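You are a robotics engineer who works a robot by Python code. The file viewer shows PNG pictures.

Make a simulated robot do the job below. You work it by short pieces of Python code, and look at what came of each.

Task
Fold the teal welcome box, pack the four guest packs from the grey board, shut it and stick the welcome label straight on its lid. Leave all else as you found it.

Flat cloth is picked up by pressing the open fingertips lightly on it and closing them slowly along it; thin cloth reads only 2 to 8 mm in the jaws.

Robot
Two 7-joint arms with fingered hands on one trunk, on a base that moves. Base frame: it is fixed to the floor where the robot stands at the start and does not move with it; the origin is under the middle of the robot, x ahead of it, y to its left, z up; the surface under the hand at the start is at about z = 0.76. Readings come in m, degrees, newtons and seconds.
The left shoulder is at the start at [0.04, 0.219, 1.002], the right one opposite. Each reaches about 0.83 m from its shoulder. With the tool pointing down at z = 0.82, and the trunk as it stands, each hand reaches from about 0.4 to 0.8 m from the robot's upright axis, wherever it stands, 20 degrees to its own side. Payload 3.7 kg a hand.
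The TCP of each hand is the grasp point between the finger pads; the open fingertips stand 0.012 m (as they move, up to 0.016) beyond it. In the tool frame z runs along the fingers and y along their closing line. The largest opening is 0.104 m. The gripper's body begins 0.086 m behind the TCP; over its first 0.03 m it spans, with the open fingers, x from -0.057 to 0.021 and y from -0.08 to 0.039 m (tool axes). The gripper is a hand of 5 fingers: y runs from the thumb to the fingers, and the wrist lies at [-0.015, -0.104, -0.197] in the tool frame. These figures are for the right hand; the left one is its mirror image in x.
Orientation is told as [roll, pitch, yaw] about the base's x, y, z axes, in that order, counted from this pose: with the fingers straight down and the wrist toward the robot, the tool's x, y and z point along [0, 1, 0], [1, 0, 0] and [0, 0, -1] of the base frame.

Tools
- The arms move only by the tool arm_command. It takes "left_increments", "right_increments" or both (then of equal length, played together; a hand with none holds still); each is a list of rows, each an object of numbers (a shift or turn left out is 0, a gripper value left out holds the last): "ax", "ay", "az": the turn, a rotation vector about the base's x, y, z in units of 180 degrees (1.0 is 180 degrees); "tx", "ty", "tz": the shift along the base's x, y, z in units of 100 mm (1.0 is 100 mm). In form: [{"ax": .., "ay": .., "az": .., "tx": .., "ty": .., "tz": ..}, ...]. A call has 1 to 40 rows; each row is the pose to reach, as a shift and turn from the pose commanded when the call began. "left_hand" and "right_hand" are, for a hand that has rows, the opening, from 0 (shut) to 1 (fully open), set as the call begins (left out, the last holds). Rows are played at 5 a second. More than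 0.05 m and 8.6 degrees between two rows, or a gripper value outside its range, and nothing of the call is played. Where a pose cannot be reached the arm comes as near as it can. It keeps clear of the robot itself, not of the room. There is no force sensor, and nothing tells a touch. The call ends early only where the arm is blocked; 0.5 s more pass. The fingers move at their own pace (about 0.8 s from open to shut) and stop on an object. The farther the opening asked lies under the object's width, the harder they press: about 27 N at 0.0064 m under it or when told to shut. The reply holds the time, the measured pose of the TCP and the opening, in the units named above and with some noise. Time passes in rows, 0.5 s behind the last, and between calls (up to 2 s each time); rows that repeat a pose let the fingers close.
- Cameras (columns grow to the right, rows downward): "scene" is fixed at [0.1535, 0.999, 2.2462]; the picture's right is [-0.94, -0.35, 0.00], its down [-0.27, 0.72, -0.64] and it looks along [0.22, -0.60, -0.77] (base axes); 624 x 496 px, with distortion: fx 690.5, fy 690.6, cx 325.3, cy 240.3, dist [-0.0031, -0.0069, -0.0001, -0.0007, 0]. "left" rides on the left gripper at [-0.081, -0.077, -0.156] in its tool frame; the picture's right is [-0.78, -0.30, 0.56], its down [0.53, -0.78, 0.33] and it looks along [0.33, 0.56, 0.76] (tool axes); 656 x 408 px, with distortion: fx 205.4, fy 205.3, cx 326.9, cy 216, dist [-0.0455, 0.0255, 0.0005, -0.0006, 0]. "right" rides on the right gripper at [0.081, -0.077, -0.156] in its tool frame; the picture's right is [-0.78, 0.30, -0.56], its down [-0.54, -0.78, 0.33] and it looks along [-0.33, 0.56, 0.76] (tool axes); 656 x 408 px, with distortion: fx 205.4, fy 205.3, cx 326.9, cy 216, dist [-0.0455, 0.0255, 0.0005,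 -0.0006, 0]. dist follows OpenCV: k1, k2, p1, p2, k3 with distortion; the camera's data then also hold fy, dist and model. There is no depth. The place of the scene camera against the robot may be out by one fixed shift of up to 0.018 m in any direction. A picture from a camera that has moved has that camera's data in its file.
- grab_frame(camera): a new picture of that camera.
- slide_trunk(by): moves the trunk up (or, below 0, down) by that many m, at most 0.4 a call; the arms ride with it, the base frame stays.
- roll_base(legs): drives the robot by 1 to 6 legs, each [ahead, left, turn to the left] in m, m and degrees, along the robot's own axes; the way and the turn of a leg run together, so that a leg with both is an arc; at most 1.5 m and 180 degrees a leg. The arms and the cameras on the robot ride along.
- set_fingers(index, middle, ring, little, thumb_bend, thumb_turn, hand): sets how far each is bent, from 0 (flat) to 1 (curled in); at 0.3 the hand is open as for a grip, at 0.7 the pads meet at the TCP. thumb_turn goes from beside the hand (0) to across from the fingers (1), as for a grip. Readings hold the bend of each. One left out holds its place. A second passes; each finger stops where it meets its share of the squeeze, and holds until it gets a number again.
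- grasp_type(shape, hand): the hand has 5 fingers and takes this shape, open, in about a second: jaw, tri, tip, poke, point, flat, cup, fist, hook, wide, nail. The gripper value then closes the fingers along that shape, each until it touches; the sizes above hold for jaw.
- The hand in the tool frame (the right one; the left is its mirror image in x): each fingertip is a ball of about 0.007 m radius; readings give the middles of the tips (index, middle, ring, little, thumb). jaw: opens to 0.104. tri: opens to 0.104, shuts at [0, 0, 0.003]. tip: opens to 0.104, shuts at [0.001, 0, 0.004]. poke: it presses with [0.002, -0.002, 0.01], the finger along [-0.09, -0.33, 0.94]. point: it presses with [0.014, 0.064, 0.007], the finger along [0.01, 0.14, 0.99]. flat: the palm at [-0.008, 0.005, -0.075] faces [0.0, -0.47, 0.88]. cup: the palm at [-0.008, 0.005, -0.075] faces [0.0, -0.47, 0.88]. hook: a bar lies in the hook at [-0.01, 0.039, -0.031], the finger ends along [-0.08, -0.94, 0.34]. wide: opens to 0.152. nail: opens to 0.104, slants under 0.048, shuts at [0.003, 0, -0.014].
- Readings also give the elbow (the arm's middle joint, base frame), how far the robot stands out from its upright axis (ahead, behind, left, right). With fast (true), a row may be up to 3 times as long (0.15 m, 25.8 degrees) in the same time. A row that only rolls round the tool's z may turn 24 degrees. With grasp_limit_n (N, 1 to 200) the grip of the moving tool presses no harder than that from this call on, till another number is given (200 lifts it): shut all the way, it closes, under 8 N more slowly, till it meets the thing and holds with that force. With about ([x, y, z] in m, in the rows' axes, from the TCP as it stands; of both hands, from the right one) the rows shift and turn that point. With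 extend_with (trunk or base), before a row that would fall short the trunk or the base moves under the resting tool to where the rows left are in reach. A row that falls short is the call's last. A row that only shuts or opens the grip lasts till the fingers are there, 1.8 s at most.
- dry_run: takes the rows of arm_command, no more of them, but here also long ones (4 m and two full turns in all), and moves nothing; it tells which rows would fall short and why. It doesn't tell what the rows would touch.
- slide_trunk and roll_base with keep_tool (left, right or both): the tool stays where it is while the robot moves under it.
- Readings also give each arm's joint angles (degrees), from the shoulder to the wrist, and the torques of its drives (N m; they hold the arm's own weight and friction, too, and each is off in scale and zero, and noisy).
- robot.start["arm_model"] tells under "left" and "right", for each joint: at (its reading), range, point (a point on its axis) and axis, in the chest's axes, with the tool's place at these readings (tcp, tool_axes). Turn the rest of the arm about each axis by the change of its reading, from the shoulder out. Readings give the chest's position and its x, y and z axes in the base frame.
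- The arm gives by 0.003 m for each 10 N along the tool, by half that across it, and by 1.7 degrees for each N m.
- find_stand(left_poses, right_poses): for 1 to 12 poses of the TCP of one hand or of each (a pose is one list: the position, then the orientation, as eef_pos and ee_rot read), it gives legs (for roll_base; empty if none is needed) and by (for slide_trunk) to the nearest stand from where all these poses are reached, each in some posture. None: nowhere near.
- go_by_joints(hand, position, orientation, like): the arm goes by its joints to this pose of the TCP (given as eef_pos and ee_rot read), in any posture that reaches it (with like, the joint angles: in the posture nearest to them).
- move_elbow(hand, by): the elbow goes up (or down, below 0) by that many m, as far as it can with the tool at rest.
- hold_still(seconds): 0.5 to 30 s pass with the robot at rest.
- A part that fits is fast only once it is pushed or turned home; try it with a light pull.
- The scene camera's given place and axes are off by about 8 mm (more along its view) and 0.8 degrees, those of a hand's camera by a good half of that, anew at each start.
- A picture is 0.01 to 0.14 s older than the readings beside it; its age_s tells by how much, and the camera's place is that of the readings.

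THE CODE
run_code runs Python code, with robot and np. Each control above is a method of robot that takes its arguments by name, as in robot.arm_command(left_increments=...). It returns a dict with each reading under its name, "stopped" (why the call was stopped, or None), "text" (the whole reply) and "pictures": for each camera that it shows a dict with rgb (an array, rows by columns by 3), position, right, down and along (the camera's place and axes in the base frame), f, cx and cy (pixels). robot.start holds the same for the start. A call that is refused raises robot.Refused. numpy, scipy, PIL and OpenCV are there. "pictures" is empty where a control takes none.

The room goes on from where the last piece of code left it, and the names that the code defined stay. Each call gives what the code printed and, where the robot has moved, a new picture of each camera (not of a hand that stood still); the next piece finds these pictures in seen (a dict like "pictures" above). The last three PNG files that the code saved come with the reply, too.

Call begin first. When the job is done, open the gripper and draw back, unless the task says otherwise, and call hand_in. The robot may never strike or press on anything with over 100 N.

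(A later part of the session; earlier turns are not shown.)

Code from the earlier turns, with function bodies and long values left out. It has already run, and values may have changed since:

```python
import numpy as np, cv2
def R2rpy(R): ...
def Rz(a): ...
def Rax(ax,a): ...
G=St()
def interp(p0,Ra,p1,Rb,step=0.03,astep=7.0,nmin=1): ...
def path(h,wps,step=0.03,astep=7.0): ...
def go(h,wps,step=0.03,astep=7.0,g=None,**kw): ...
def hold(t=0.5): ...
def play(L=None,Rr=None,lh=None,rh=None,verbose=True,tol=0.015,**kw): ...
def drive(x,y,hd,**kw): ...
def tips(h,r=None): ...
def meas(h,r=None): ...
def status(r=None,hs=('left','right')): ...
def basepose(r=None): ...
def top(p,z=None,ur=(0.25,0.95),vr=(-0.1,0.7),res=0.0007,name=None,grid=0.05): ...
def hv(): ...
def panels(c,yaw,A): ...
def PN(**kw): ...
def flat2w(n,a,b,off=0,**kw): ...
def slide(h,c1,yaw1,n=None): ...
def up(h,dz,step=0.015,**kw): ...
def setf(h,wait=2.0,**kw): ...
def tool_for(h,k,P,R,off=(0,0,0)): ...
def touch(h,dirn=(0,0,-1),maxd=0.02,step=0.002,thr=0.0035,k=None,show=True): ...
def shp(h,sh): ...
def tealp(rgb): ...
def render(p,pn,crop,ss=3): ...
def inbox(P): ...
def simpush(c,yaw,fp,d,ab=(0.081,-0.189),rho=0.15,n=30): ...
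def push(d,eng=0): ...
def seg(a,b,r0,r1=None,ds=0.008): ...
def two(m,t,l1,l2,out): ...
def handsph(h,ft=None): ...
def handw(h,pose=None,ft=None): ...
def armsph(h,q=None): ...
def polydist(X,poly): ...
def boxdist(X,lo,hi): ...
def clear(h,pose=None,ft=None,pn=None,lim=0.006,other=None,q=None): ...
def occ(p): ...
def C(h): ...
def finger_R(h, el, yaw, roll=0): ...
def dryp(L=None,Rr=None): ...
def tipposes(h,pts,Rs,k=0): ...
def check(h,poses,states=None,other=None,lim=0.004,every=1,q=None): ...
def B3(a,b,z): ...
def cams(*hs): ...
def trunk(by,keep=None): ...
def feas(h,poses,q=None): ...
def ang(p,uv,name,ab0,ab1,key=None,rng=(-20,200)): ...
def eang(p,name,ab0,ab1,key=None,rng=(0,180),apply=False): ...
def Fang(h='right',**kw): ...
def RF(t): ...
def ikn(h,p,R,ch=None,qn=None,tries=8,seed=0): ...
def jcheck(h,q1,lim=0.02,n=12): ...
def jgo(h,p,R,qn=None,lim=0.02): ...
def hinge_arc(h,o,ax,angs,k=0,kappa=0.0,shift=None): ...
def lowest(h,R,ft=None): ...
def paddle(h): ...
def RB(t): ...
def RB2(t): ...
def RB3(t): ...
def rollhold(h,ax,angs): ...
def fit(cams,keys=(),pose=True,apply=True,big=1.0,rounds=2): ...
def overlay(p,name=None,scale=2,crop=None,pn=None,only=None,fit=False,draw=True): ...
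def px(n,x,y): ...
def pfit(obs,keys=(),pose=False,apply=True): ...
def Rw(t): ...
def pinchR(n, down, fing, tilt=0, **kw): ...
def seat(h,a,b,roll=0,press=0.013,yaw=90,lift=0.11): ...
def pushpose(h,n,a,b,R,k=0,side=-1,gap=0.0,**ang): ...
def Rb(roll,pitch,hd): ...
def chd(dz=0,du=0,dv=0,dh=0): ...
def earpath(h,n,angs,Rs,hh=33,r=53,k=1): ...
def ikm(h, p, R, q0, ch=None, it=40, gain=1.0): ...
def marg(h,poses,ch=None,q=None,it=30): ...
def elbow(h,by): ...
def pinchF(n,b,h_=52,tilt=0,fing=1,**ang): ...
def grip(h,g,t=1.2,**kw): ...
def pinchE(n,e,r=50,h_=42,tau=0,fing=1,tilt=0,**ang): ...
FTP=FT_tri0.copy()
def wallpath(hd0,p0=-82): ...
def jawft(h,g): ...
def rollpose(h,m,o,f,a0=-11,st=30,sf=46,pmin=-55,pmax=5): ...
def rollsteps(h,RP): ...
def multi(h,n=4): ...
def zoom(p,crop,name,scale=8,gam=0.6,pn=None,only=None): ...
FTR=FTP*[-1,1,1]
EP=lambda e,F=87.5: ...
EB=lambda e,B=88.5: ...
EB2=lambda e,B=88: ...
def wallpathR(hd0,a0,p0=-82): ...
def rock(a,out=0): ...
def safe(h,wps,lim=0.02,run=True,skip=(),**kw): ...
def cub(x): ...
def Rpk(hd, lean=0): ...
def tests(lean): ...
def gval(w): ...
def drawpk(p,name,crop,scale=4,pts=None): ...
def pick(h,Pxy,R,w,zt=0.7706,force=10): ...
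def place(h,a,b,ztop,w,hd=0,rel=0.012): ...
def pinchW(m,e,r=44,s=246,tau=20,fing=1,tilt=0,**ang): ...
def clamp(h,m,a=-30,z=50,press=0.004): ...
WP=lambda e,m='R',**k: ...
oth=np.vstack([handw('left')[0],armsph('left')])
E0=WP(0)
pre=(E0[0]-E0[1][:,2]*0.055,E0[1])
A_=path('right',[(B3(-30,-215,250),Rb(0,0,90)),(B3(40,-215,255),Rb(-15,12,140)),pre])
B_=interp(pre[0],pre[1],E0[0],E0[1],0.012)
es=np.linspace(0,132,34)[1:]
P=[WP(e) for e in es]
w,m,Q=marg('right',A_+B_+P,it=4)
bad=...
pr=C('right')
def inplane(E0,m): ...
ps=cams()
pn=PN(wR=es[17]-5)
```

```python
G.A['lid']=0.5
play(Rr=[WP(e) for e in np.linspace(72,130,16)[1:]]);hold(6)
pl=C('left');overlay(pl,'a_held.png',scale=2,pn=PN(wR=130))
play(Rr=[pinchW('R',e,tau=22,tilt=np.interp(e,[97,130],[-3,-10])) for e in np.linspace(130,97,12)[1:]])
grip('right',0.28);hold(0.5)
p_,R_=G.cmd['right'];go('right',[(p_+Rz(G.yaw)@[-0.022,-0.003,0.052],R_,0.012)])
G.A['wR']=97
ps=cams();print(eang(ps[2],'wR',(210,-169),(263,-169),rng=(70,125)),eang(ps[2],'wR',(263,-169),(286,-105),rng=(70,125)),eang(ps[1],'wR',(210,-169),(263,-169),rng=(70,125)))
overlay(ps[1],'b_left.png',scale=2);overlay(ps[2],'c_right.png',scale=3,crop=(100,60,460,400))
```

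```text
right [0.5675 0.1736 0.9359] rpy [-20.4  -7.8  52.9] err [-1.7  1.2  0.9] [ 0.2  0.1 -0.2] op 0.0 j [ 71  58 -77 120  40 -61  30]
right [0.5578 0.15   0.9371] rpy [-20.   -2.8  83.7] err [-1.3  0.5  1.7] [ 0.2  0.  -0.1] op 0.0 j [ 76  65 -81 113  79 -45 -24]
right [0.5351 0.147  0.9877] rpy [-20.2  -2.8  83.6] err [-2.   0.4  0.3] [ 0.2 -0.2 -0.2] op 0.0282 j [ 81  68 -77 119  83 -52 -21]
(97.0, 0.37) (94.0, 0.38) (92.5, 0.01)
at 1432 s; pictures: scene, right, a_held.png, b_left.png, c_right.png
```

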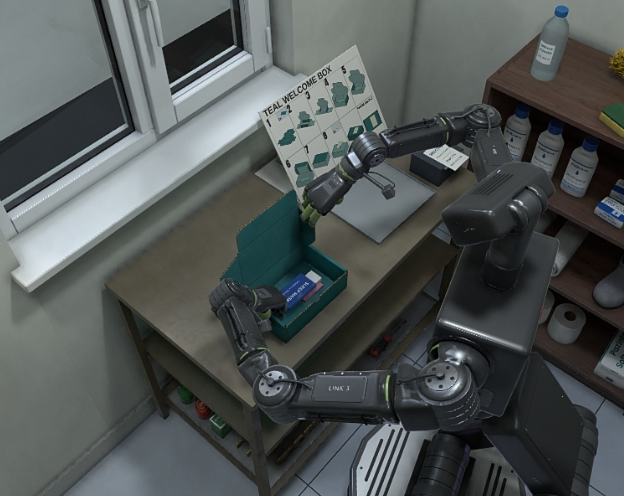

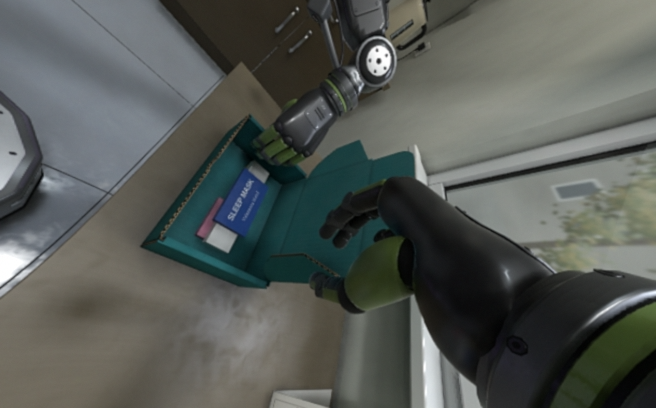

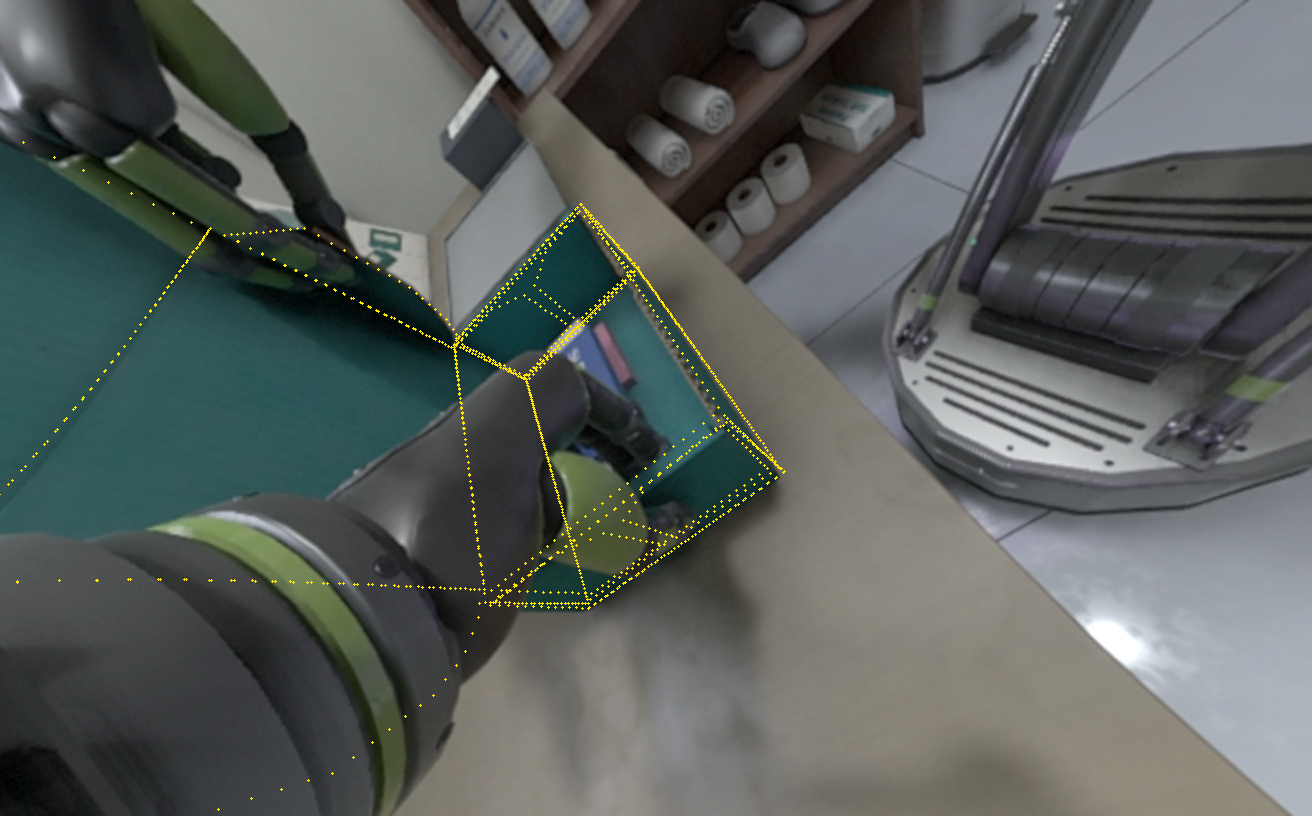

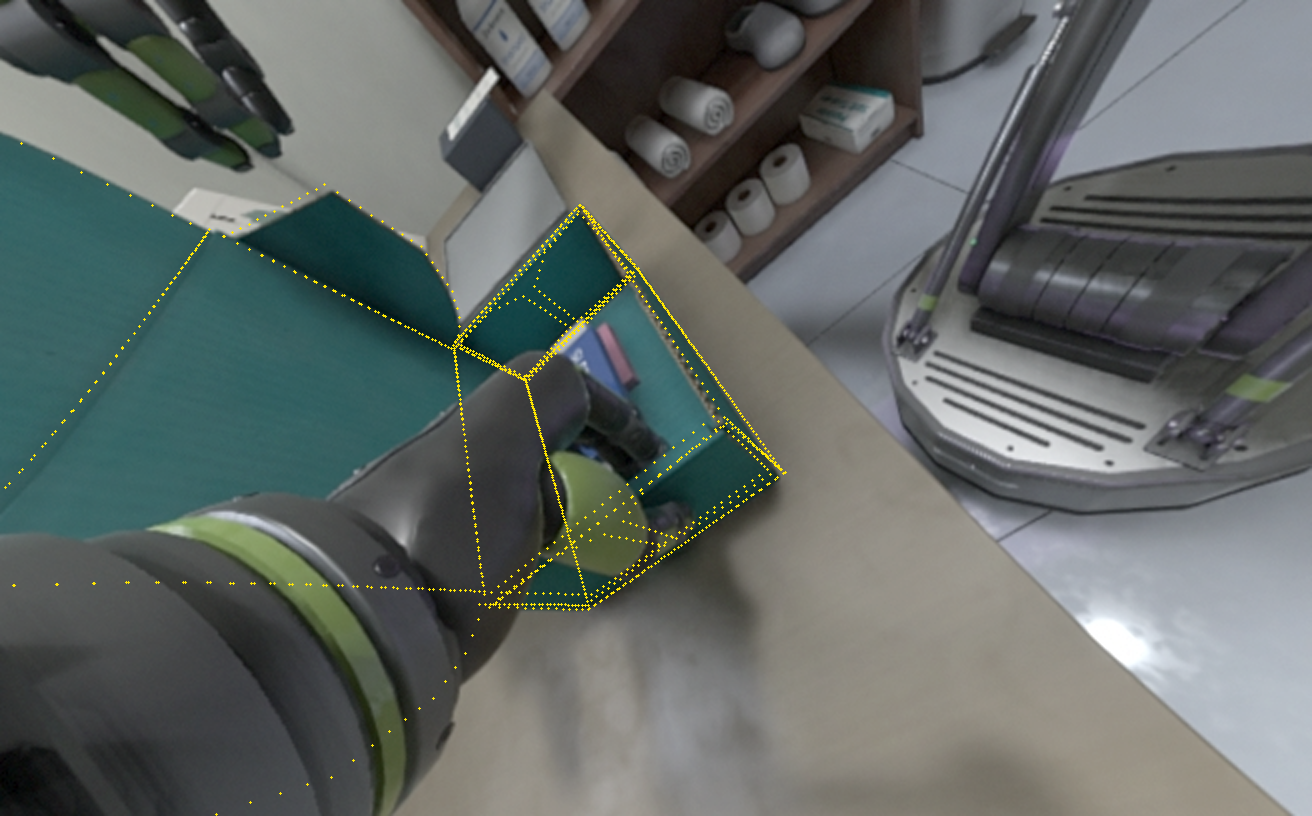

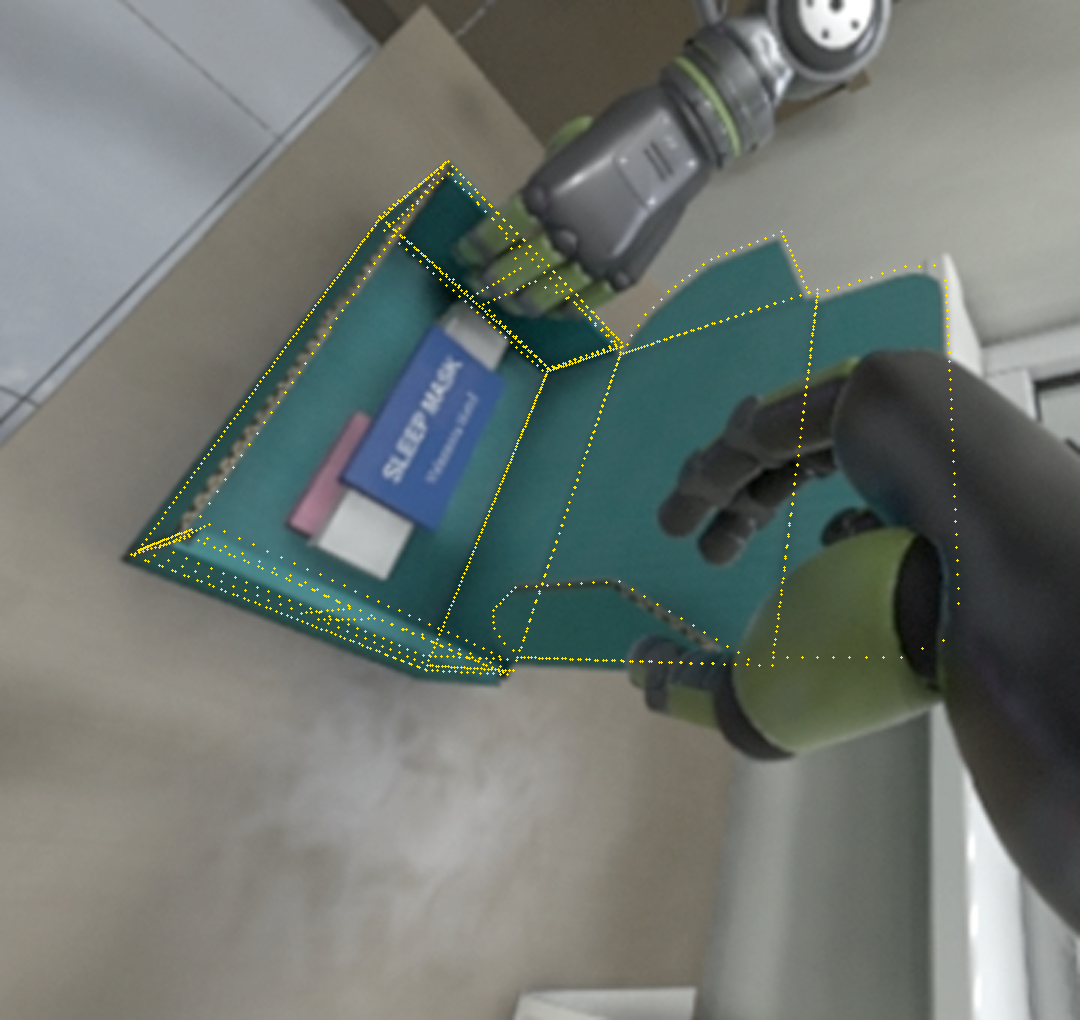

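```python
G.A['wR']=99
safe('right',[(B3(-40,-150,215),Rb(0,0,75))],lim=0.008)
up('left',0.008,step=0.004,verbose=False);grip('left',0.3);up('left',0.07,verbose=False)
safe('left',[(B3(-60,220,200),Rb(0,0,-65))],lim=0.008)
drive(0.025,0.34,-22,keep_tool='both');print(basepose());status()
shp('left','tri');grip('left',0.3,t=1.0)
ps=cams();fit(ps,(),pose=True)
def clamp(h,m,a=-48,z=50,press=0.007,lean=12):
    sb=1 if m=='L' else -1;Rg=Rax(Rz(G.yaw)[:,1],-lean)@Rb(0,0,-sb*90);Pg=B3(a,sb*112.5,z)
    safe(h,[(Pg+Rz(G.yaw)@[-0.012,0,0.06],Rg),(Pg,Rg,0.012)],lim=0.004,skip=('e',))
    hold(0.5);e=meas(h)[0]-G.cmd[h][0];go(h,[(Pg-e*[1,1,0],Rg)],verbose=False)
    print(grip(h,0.02),inbox(tips(h))[[0,1,4]].tolist());up(h,-press,step=0.002)
clamp('right','R')
ps=cams();fit(ps,(),pose=True);overlay(ps[0],'a_scene.png',fit=True);overlay(ps[1],'b_left.png',fit=True)
```

```text
right [0.4811 0.101  0.9787] rpy [ 0.2 -0.2 74.9] err [-0.8  1.5  0.7] [0.2 0.1 0.2] op 0.0282 j [ 79  76 -76 119 100 -59 -17]
left [0.4638 0.4714 0.962 ] rpy [  0.    0.2 -65.4] err [ 0.3  1.9 -1. ] [ 0.2  0.1 -0.1] op 0.0313 j [ 80  42 -76  90 105 -67 -40]
None [] [0.1367, 0.3119, -41.2]
[  0.02355901   0.33972558 -21.5       ]
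left [0.4621 0.4726 0.9607] rpy [ -0.3  -0.2 -65.3] err [0. 0. 0.] [0. 0. 0.] op 0.0313 j [ 76  91 -78 130  93 -51  -6]
right [0.4819 0.1031 0.9781] rpy [ 0.1  0.1 75. ] err [0. 0. 0.] [0. 0. 0.] op 0.0282 j [ 83  28 -76  77 110 -74 -52]
fit [0.5219 0.248 ] -0.3 {}
right [0.4721 0.1312 0.8133] rpy [-12.    0.1  89.5] err [-1.2 -4.5  0.3] [-0.1  0.  -0.2] op 0.0282 j [ 65  27 -80  78 100 -59 -75]
0.0073 [[-54.2, -99.1, 44.8], [-36.3, -99.6, 48.2], [-45.2, -119.1, 48.2]]
right [0.4739 0.1397 0.8117] rpy [-12.2  -0.1  89.5] err [-0.7 -0.2  5.7] [ 0.1 -0.2 -0.2] op 0.0068 j [ 65  26 -80  78 100 -58 -76]
fit [0.5229 0.2507] -1.2 {}
at 1464 s; pictures: scene, right, left, a_scene.png, b_left.png
```

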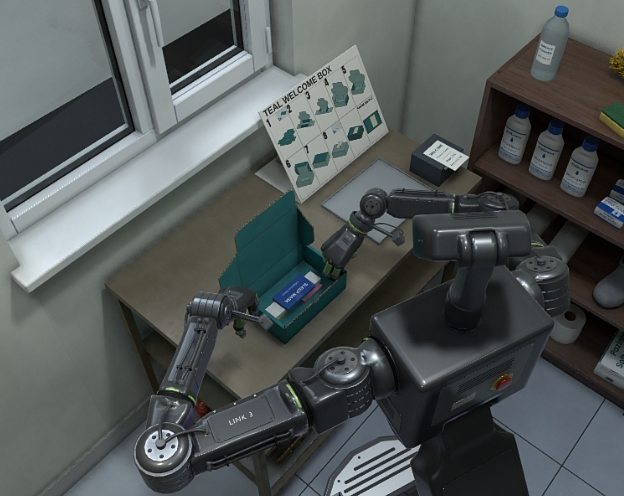

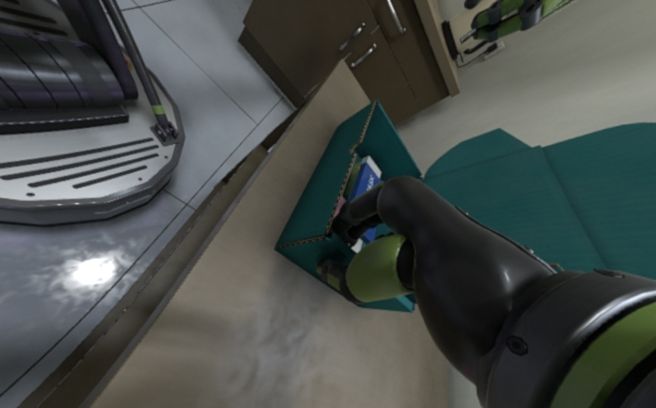

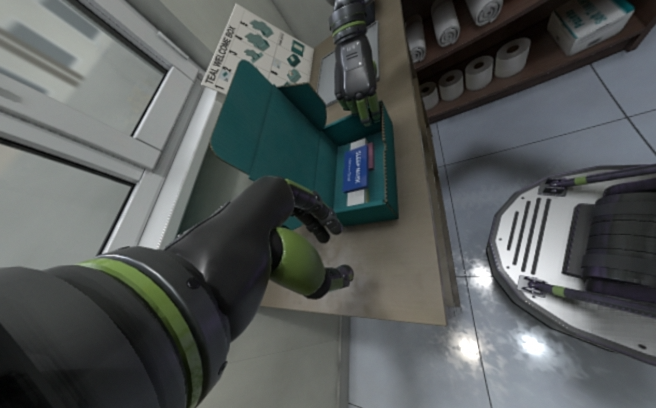

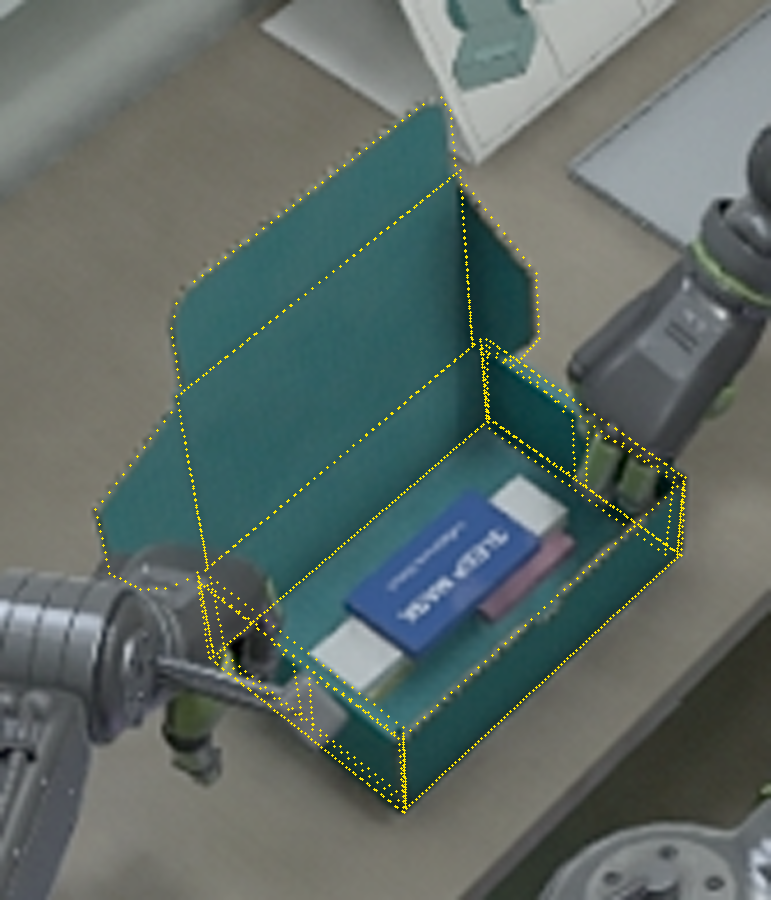

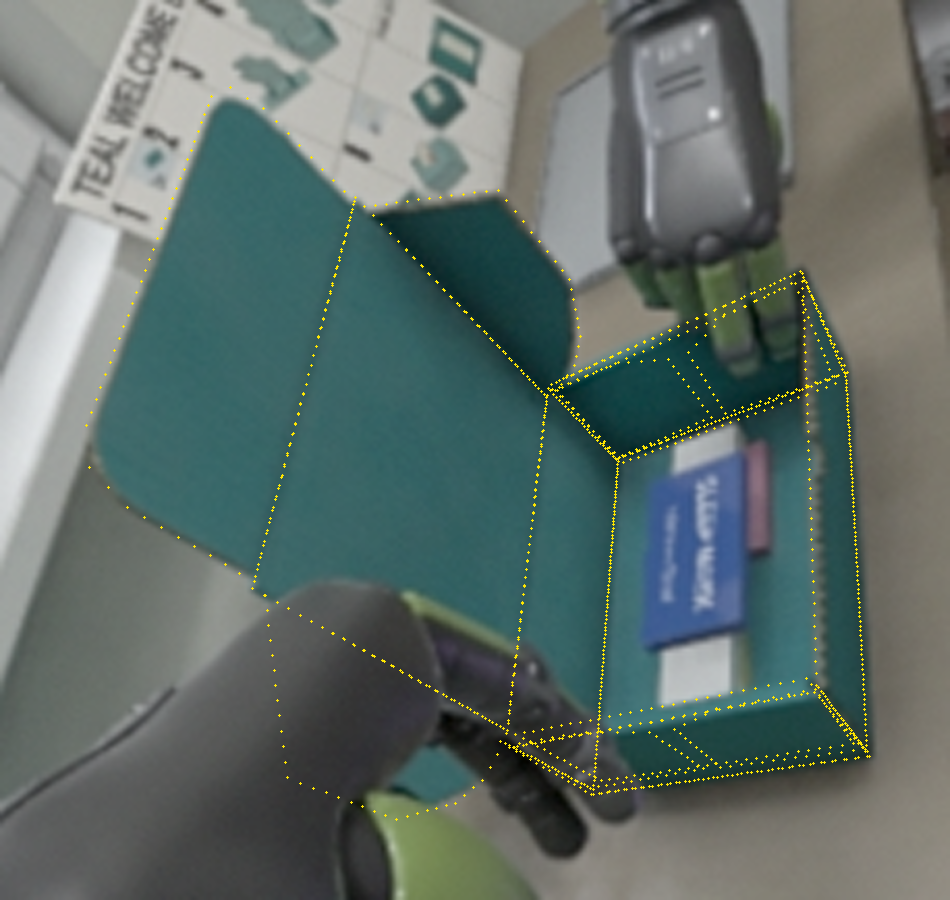

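```python
import inspect
status()
print(G.A, G.c, G.yaw)
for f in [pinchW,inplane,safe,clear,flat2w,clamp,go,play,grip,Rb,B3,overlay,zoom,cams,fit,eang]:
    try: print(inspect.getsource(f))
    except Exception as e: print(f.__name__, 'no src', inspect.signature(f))
```

```text
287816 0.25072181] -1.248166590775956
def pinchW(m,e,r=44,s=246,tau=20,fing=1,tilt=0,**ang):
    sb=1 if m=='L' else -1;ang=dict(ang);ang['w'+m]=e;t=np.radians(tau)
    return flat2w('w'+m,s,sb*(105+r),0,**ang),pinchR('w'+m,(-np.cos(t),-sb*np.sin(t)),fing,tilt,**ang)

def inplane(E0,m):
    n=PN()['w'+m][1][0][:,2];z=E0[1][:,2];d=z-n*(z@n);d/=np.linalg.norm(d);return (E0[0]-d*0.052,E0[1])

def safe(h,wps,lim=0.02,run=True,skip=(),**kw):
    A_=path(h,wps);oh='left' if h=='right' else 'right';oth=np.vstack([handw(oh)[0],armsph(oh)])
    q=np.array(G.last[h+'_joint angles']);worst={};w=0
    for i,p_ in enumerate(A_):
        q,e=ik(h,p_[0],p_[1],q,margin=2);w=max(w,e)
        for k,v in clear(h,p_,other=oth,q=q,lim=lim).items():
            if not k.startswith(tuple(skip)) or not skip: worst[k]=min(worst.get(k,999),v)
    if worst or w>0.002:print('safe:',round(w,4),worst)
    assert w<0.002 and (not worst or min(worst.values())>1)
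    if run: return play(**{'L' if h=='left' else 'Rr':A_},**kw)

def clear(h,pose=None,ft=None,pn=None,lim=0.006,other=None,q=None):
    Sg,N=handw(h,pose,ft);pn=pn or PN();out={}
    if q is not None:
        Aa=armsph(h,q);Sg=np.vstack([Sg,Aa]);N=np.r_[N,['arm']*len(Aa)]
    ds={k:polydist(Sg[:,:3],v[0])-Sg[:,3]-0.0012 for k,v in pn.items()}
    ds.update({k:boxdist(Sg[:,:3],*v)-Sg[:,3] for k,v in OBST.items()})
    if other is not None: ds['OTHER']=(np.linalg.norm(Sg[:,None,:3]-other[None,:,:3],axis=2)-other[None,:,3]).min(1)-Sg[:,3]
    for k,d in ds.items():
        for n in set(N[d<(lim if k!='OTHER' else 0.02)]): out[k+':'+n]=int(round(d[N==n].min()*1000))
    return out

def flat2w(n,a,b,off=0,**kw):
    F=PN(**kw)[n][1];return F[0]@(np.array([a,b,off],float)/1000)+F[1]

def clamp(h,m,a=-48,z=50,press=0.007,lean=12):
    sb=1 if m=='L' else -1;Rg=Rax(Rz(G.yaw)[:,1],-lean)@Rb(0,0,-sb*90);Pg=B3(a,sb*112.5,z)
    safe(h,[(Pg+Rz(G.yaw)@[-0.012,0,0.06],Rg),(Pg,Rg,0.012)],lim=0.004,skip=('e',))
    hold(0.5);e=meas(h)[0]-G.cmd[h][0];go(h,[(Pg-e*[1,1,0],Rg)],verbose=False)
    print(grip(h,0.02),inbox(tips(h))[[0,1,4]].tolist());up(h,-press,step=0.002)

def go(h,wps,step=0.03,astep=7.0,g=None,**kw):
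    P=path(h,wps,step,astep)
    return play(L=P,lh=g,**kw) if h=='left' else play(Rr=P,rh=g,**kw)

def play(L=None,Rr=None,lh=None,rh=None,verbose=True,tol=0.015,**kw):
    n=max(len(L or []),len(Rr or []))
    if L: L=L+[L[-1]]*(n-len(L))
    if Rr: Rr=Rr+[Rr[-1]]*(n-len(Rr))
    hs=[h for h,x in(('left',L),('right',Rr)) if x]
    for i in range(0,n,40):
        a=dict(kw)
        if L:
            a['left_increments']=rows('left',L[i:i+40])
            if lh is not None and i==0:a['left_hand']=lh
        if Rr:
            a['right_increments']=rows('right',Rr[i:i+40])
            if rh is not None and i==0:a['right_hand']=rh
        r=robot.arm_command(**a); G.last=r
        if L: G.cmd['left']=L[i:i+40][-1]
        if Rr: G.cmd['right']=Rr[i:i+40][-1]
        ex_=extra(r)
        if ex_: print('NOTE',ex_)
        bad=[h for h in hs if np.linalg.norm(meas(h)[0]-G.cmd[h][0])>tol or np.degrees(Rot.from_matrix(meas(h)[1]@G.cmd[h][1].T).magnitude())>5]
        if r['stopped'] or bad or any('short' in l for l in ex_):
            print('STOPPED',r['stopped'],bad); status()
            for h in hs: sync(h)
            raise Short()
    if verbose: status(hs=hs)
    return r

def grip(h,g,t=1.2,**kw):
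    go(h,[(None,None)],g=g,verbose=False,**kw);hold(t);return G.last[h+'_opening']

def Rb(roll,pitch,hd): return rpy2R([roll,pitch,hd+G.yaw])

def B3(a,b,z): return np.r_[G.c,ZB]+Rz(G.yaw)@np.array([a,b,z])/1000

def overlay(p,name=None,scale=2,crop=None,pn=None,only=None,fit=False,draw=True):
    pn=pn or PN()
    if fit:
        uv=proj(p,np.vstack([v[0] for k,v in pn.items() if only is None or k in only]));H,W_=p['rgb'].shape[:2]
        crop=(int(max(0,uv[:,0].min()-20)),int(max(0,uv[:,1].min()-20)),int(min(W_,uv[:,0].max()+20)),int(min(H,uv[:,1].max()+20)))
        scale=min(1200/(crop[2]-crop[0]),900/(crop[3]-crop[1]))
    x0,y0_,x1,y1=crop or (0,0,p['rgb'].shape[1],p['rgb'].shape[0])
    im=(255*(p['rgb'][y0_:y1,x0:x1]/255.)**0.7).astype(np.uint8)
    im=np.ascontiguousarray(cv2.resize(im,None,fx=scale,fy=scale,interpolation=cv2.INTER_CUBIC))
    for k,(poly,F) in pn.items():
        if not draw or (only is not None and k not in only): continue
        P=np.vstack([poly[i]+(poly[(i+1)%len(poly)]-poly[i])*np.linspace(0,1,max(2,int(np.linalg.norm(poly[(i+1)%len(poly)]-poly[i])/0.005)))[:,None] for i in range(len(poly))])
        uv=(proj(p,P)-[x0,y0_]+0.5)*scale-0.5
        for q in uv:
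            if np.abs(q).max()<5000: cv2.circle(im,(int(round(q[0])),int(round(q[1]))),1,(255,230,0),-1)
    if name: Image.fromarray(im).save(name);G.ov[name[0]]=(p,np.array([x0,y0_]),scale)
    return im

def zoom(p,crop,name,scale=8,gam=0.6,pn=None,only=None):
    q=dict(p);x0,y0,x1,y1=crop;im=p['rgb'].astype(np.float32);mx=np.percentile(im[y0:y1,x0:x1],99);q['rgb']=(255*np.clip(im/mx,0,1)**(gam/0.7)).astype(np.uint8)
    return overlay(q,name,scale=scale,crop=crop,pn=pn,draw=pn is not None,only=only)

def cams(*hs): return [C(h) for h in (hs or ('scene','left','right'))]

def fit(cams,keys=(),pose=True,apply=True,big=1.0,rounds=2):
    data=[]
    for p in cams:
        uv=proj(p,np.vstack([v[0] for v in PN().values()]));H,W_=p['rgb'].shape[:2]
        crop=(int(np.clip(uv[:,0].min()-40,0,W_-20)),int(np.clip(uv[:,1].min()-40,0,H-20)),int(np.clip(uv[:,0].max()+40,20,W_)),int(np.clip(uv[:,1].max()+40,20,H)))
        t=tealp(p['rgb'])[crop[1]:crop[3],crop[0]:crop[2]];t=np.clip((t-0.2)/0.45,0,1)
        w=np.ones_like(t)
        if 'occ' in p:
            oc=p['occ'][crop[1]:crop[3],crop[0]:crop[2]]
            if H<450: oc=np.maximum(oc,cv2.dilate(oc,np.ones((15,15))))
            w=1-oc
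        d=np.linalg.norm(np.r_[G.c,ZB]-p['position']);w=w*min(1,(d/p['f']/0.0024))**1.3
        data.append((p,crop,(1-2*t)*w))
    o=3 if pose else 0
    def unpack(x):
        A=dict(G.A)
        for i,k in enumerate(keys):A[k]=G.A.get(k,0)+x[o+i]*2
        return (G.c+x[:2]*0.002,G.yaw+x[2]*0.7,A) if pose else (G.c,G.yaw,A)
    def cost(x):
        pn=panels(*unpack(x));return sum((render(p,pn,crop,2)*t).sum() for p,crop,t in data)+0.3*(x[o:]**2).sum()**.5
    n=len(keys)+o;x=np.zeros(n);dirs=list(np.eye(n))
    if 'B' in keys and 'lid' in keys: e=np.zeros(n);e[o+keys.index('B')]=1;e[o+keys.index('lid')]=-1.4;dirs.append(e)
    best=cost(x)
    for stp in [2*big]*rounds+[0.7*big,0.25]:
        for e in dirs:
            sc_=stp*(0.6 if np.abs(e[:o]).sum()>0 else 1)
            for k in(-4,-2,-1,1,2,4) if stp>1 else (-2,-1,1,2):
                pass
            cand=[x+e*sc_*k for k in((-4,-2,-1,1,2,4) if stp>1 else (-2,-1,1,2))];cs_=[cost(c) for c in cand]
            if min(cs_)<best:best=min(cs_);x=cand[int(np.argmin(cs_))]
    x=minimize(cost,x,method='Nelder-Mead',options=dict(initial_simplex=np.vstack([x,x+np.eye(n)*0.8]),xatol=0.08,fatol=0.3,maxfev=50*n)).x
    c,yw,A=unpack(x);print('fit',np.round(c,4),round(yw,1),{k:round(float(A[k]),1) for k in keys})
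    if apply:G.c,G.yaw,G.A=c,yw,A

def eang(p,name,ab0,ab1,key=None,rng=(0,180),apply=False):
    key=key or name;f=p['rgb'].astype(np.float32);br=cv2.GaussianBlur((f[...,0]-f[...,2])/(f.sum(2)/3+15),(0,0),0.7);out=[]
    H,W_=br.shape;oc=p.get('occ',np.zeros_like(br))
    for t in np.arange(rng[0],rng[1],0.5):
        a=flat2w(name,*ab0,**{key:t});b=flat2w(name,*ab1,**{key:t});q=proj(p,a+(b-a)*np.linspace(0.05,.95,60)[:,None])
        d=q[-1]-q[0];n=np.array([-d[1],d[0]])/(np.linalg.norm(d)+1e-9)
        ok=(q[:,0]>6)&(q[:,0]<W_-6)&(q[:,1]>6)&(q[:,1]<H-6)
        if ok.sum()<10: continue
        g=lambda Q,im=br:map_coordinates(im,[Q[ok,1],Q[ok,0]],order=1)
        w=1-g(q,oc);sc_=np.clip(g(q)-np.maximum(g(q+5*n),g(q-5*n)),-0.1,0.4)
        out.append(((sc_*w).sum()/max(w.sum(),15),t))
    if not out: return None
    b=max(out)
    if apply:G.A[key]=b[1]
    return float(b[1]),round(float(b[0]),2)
at 1464 s; pictures: none, as the robot has not moved
```

```python
status();print({k:round(float(v),1) for k,v in G.A.items()}, G.c, G.yaw)
cs=cams()
overlay(cs[0],'s.png',fit=True)
overlay(cs[1],'l.png',scale=2)
overlay(cs[2],'r.png',scale=2,draw=False)
WP=lambda e:pinchW('L',e,tau=22,tilt=np.interp(e,[0,132],[18,-10]))
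E0=WP(G.A['wL'])
for e in (3,30,60,90,110,130):
    p_=WP(e);print(e,inbox(p_[0]),np.round(R2rpy(p_[1])),clear('left',p_,ft=FTP,pn=PN(wL=e)))
print(marg('left',[WP(e) for e in (3,30,60,90,110,130)]) if True else '')
```

```text
left [0.4617 0.472  0.9614] rpy [ -0.2  -0.2 -65.3] err [-0.4 -0.7  0.7] [ 0.  -0.1  0. ] op 0.0285 j [ 76  91 -78 130  92 -51  -5]
right [0.4739 0.1397 0.8117] rpy [-12.2  -0.1  89.5] err [-0.7 -0.2  5.7] [ 0.1 -0.2 -0.2] op 0.0068 j [ 65  26 -80  78 100 -58 -76]
{'F': 88.5, 'B': 87.5, 'wL': 3.0, 'lid': 0.5, 'T': 0.0, 'wR': 99.0, 'eFL': 90.0, 'eBL': 90.0, 'oL': 90.0, 'iL': 180.0, 'eFR': 90.0, 'eBR': 90.0, 'oR': 90.0, 'iR': 180.0} [0.52287816 0.25072181] -1.248166590775956
3 [[ 78.3 148.9 171. ]] [  23.   14. -172.] {'wL:middletip': -3, 'wL:middle': 4, 'wL:indextip': -4, 'wL:thumbtip': -2, 'wL:thumb': 0, 'wL:index': 2}
30 [[ 58.7 143.1 171.6]] [  21.    9. -147.] {'wL:middletip': -3, 'wL:ring': 5, 'wL:middle': 3, 'wL:indextip': -4, 'wL:thumbtip': -1, 'wL:thumb': 1, 'wL:index': 2}
60 [[ 42.6 127.  172.2]] [  20.    4. -119.] {'wL:middletip': -3, 'wL:ring': 3, 'wL:middle': 3, 'wL:indextip': -3, 'wL:thumbtip': -1, 'wL:thumb': 2, 'wL:index': 2}
90 [[ 36.7 105.  172.4]] [ 20.  -1. -92.] {'wL:middletip': -3, 'wL:ring': 2, 'wL:middle': 3, 'wL:indextip': -3, 'wL:thumbtip': -1, 'wL:thumb': 3, 'wL:index': 2}
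110 [[ 39.3  90.  172.3]] [ 20.  -4. -73.] {'wL:middletip': -3, 'wL:ring': 1, 'wL:middle': 2, 'wL:indextip': -2, 'wL:thumbtip': -1, 'wL:thumb': 3, 'wL:index': 2}
130 [[ 47.   76.7 172. ]] [ 21.  -8. -55.] {'wL:middletip': -3, 'wL:ring': 0, 'wL:middle': 2, 'wL:indextip': -2, 'wL:thumbtip': -1, 'wL:thumb': 4, 'wL:index': 2}
(0.0, 24, [array([  84.75749858,   49.36478378,  -86.02138359,   73.45645447,  117.05743727,  -88.59718997, -136.66517221]), array([  79.72027083,   55.6729898 ,  -80.02942435,   85.27044606,  115.14844079,  -77.27047838, -108.27443229]), array([ 73.62368185,  61.10019177, -74.59549192,  98.83594305, 105.51923383, -61.58209939, -74.22209875]), array([ 70.72994164,  62.89013027, -74.29463091, 111.24873826,  80.31990305, -49.49665938, -29.19194091]), array([ 68.84225181,  60.12925911, -74.15710504, 117.21756758,  55.70393563, -52.78880029,   5.49494264]), array([ 67.89228678,  53.74786673, -75.0764245 , 119.68780769,  36.11399782, -65.86884921,  32.96533526])])
at 1464 s; pictures: s.png, l.png, r.png
```

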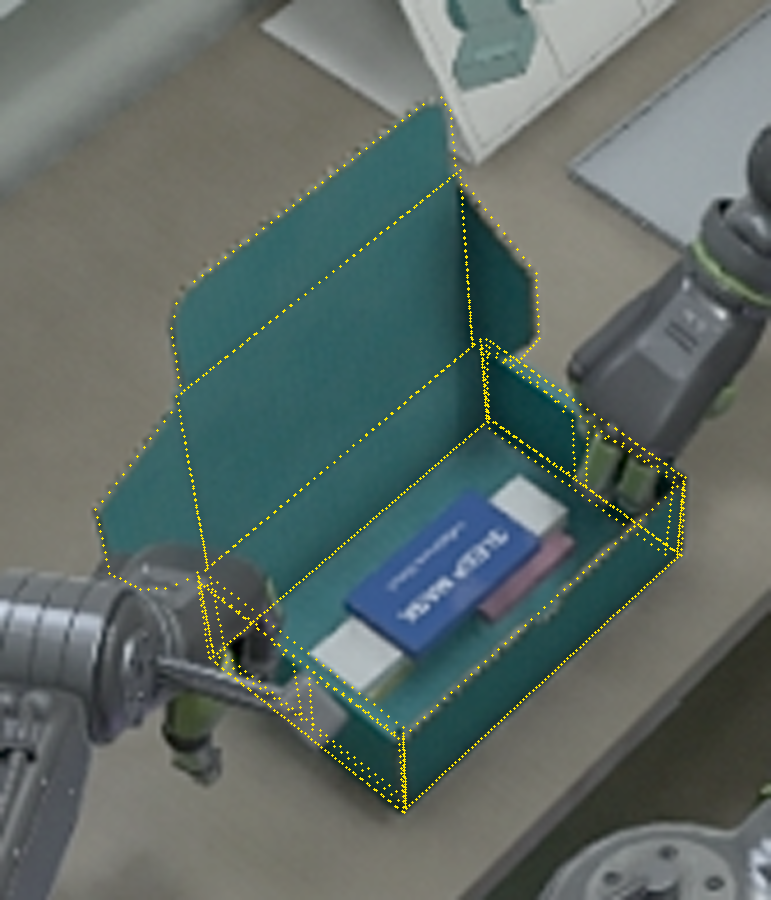

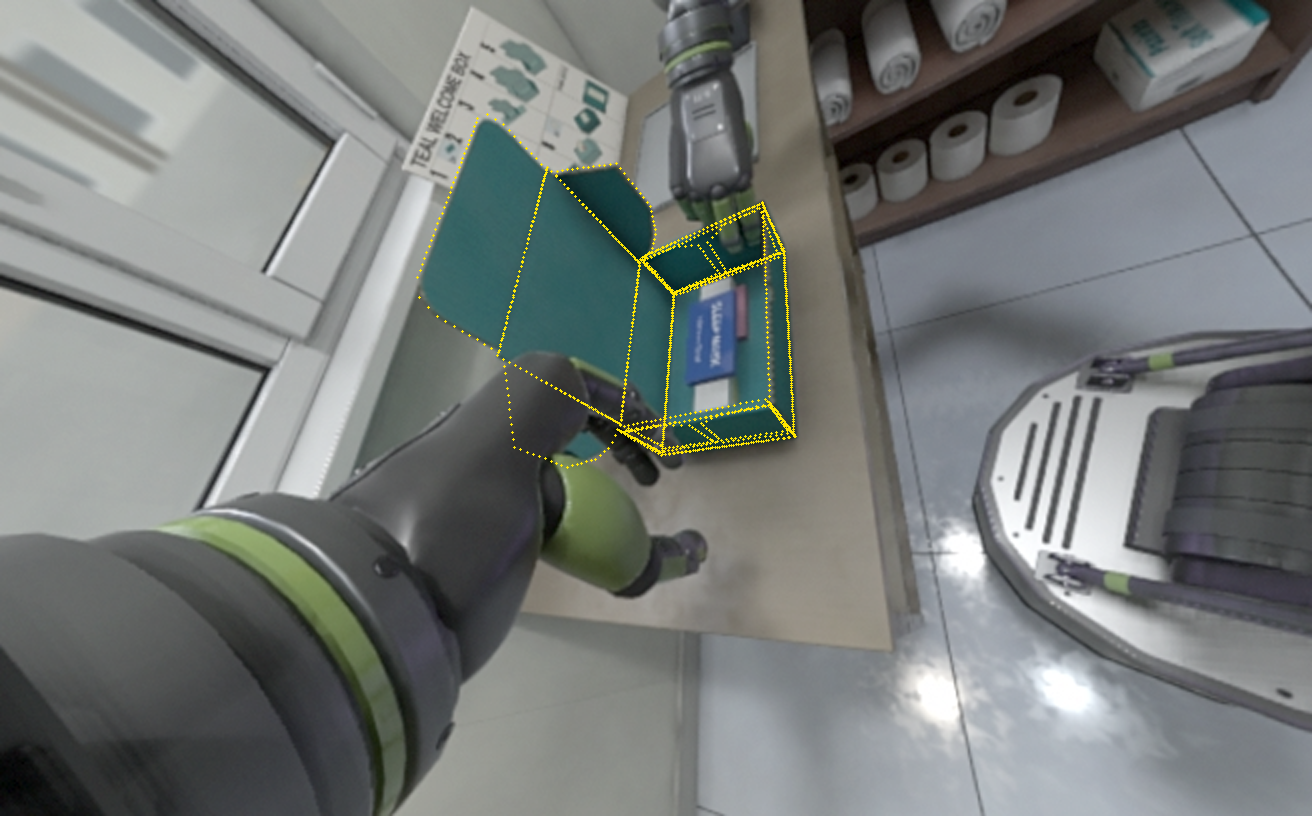

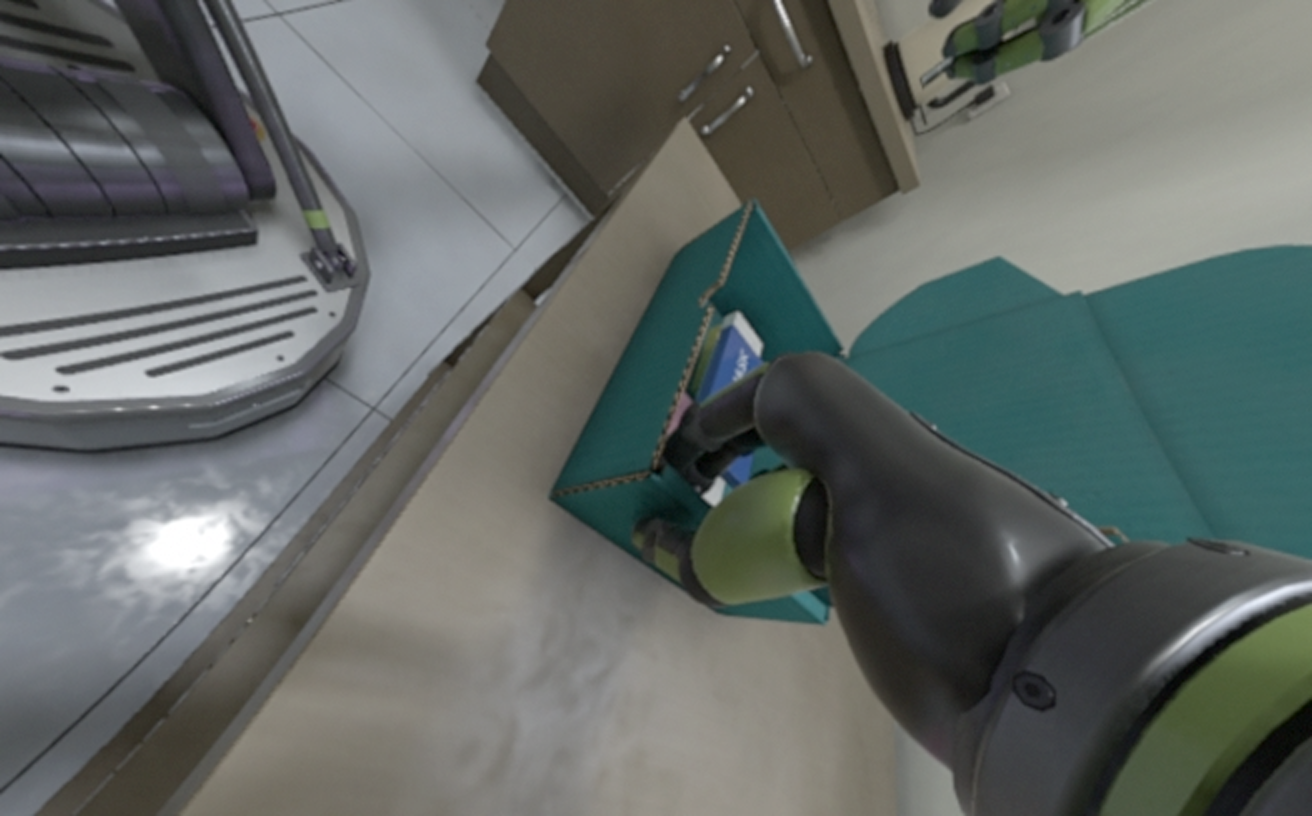

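```python
Pre=inplane(E0,'L')
safe('left',[(B3(-30,215,250),Rb(0,0,-90)),(B3(40,215,255),Rb(15,12,-140)),Pre],lim=0.012)
cs=cams('scene','left')
overlay(cs[0],'s.png',fit=True)
overlay(cs[1],'l.png',scale=2)
print(inbox(tips('left')))
```

```text
left [0.6055 0.4162 0.9827] rpy [  22.9   14.  -171.8] err [ 0.  -1.2  0.5] [-0.3  0.  -0.2] op 0.0285 j [  81   51  -70   74  112 -100 -133]
[[ 58.1 169.  207.6]
 [ 59.4 153.6 214.8]
 [ 71.5 163.9 280.2]
 [ 71.5 155.7 291.5]
 [102.2 169.9 223.1]]
at 1468 s; pictures: scene, left, s.png, l.png
```

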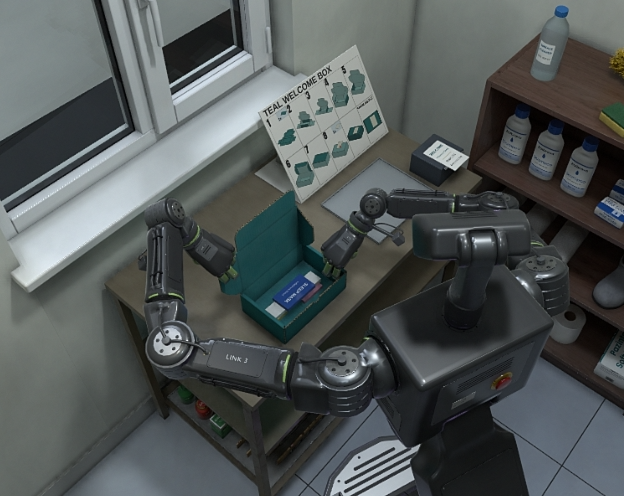

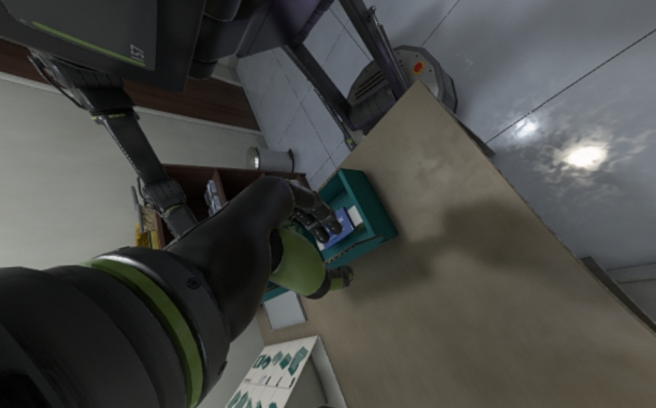

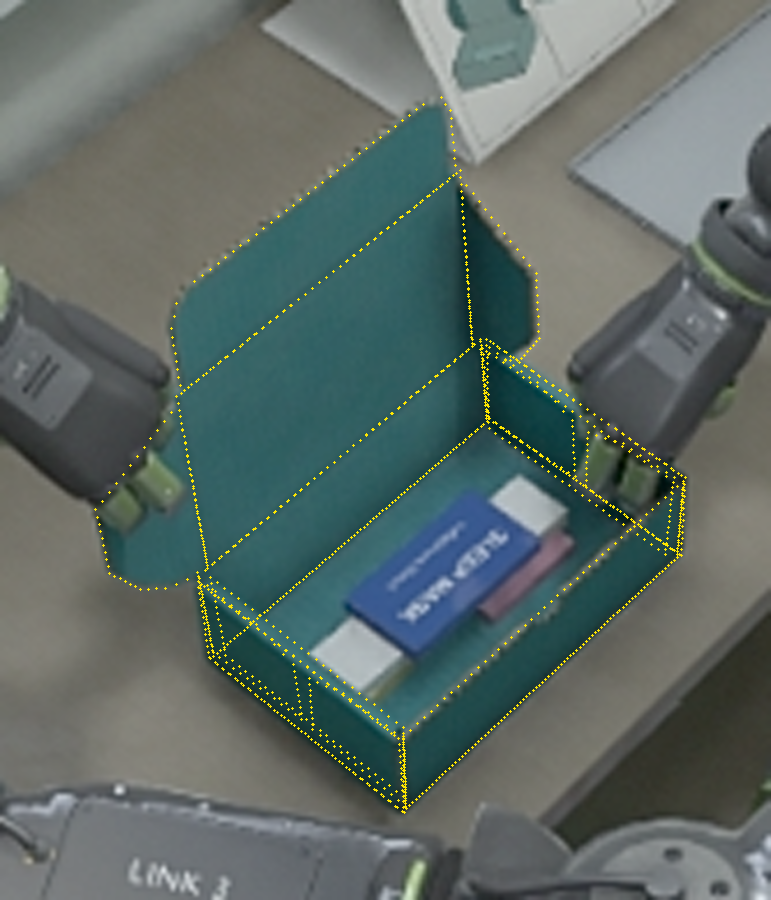

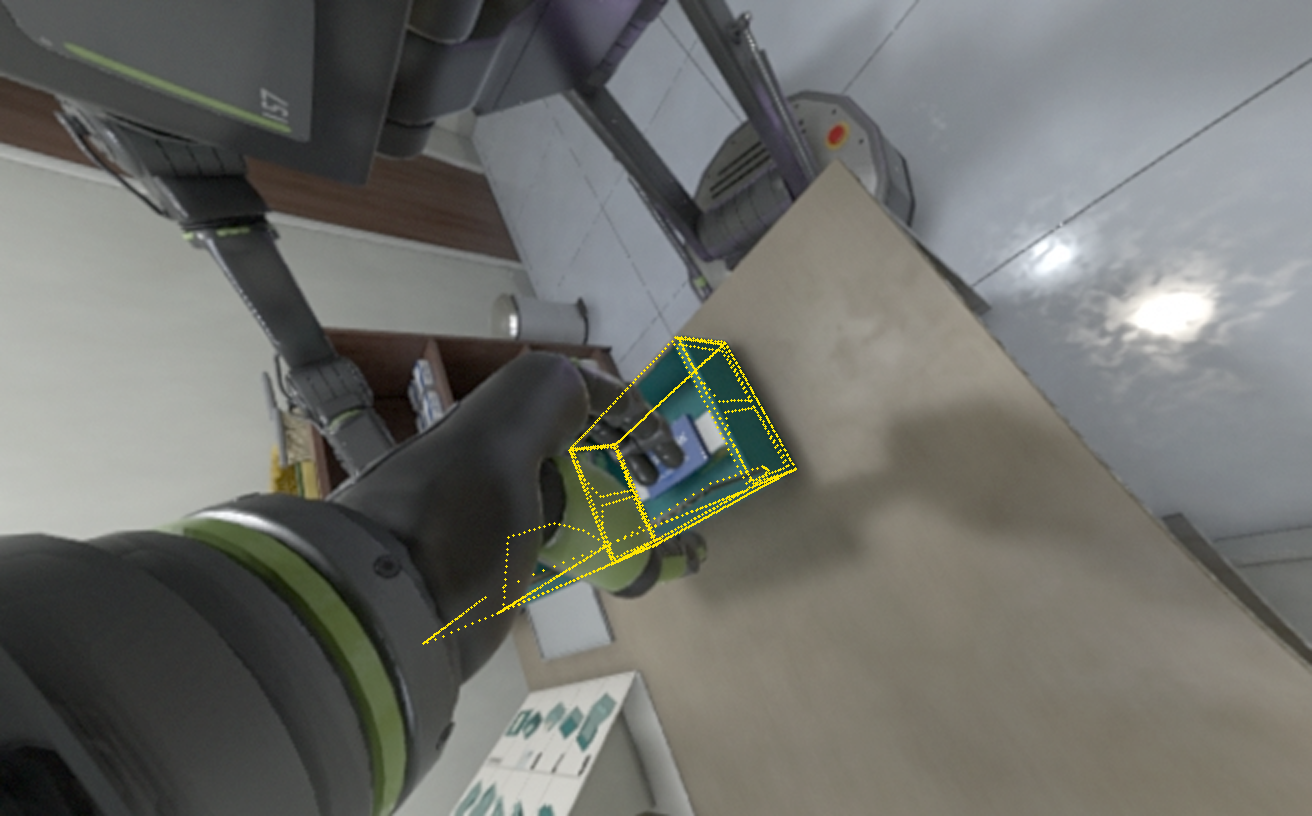

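```python
go('left',[E0],step=0.012)
print(grip('left',0.0),inbox(tips('left'))[[0,1,4]].tolist())
go('left',[WP(e) for e in np.arange(7,64,4)])
G.A['wL']=63
cs=cams('scene','right')
overlay(cs[0],'s.png',fit=True)
overlay(cs[1],'r.png',scale=2)
```

```text
left [0.6028 0.3949 0.932 ] rpy [  22.8   13.9 -171.7] err [-1.7 -3.  -2. ] [-0.2  0.2 -0.1] op 0.0285 j [  76   49  -72   74  110  -93 -134]
0.0 [[69.7, 151.6, 160.4], [70.8, 133.6, 169.5], [81.8, 143.9, 169.5]]
left [0.5665 0.3736 0.9376] rpy [  20.1    3.3 -116.6] err [-0.5 -1.1  2.4] [-0.1  0.2  0. ] op 0.0 j [ 70  62 -71 101 103 -61 -70]
at 1476 s; pictures: scene, left, s.png, r.png
```

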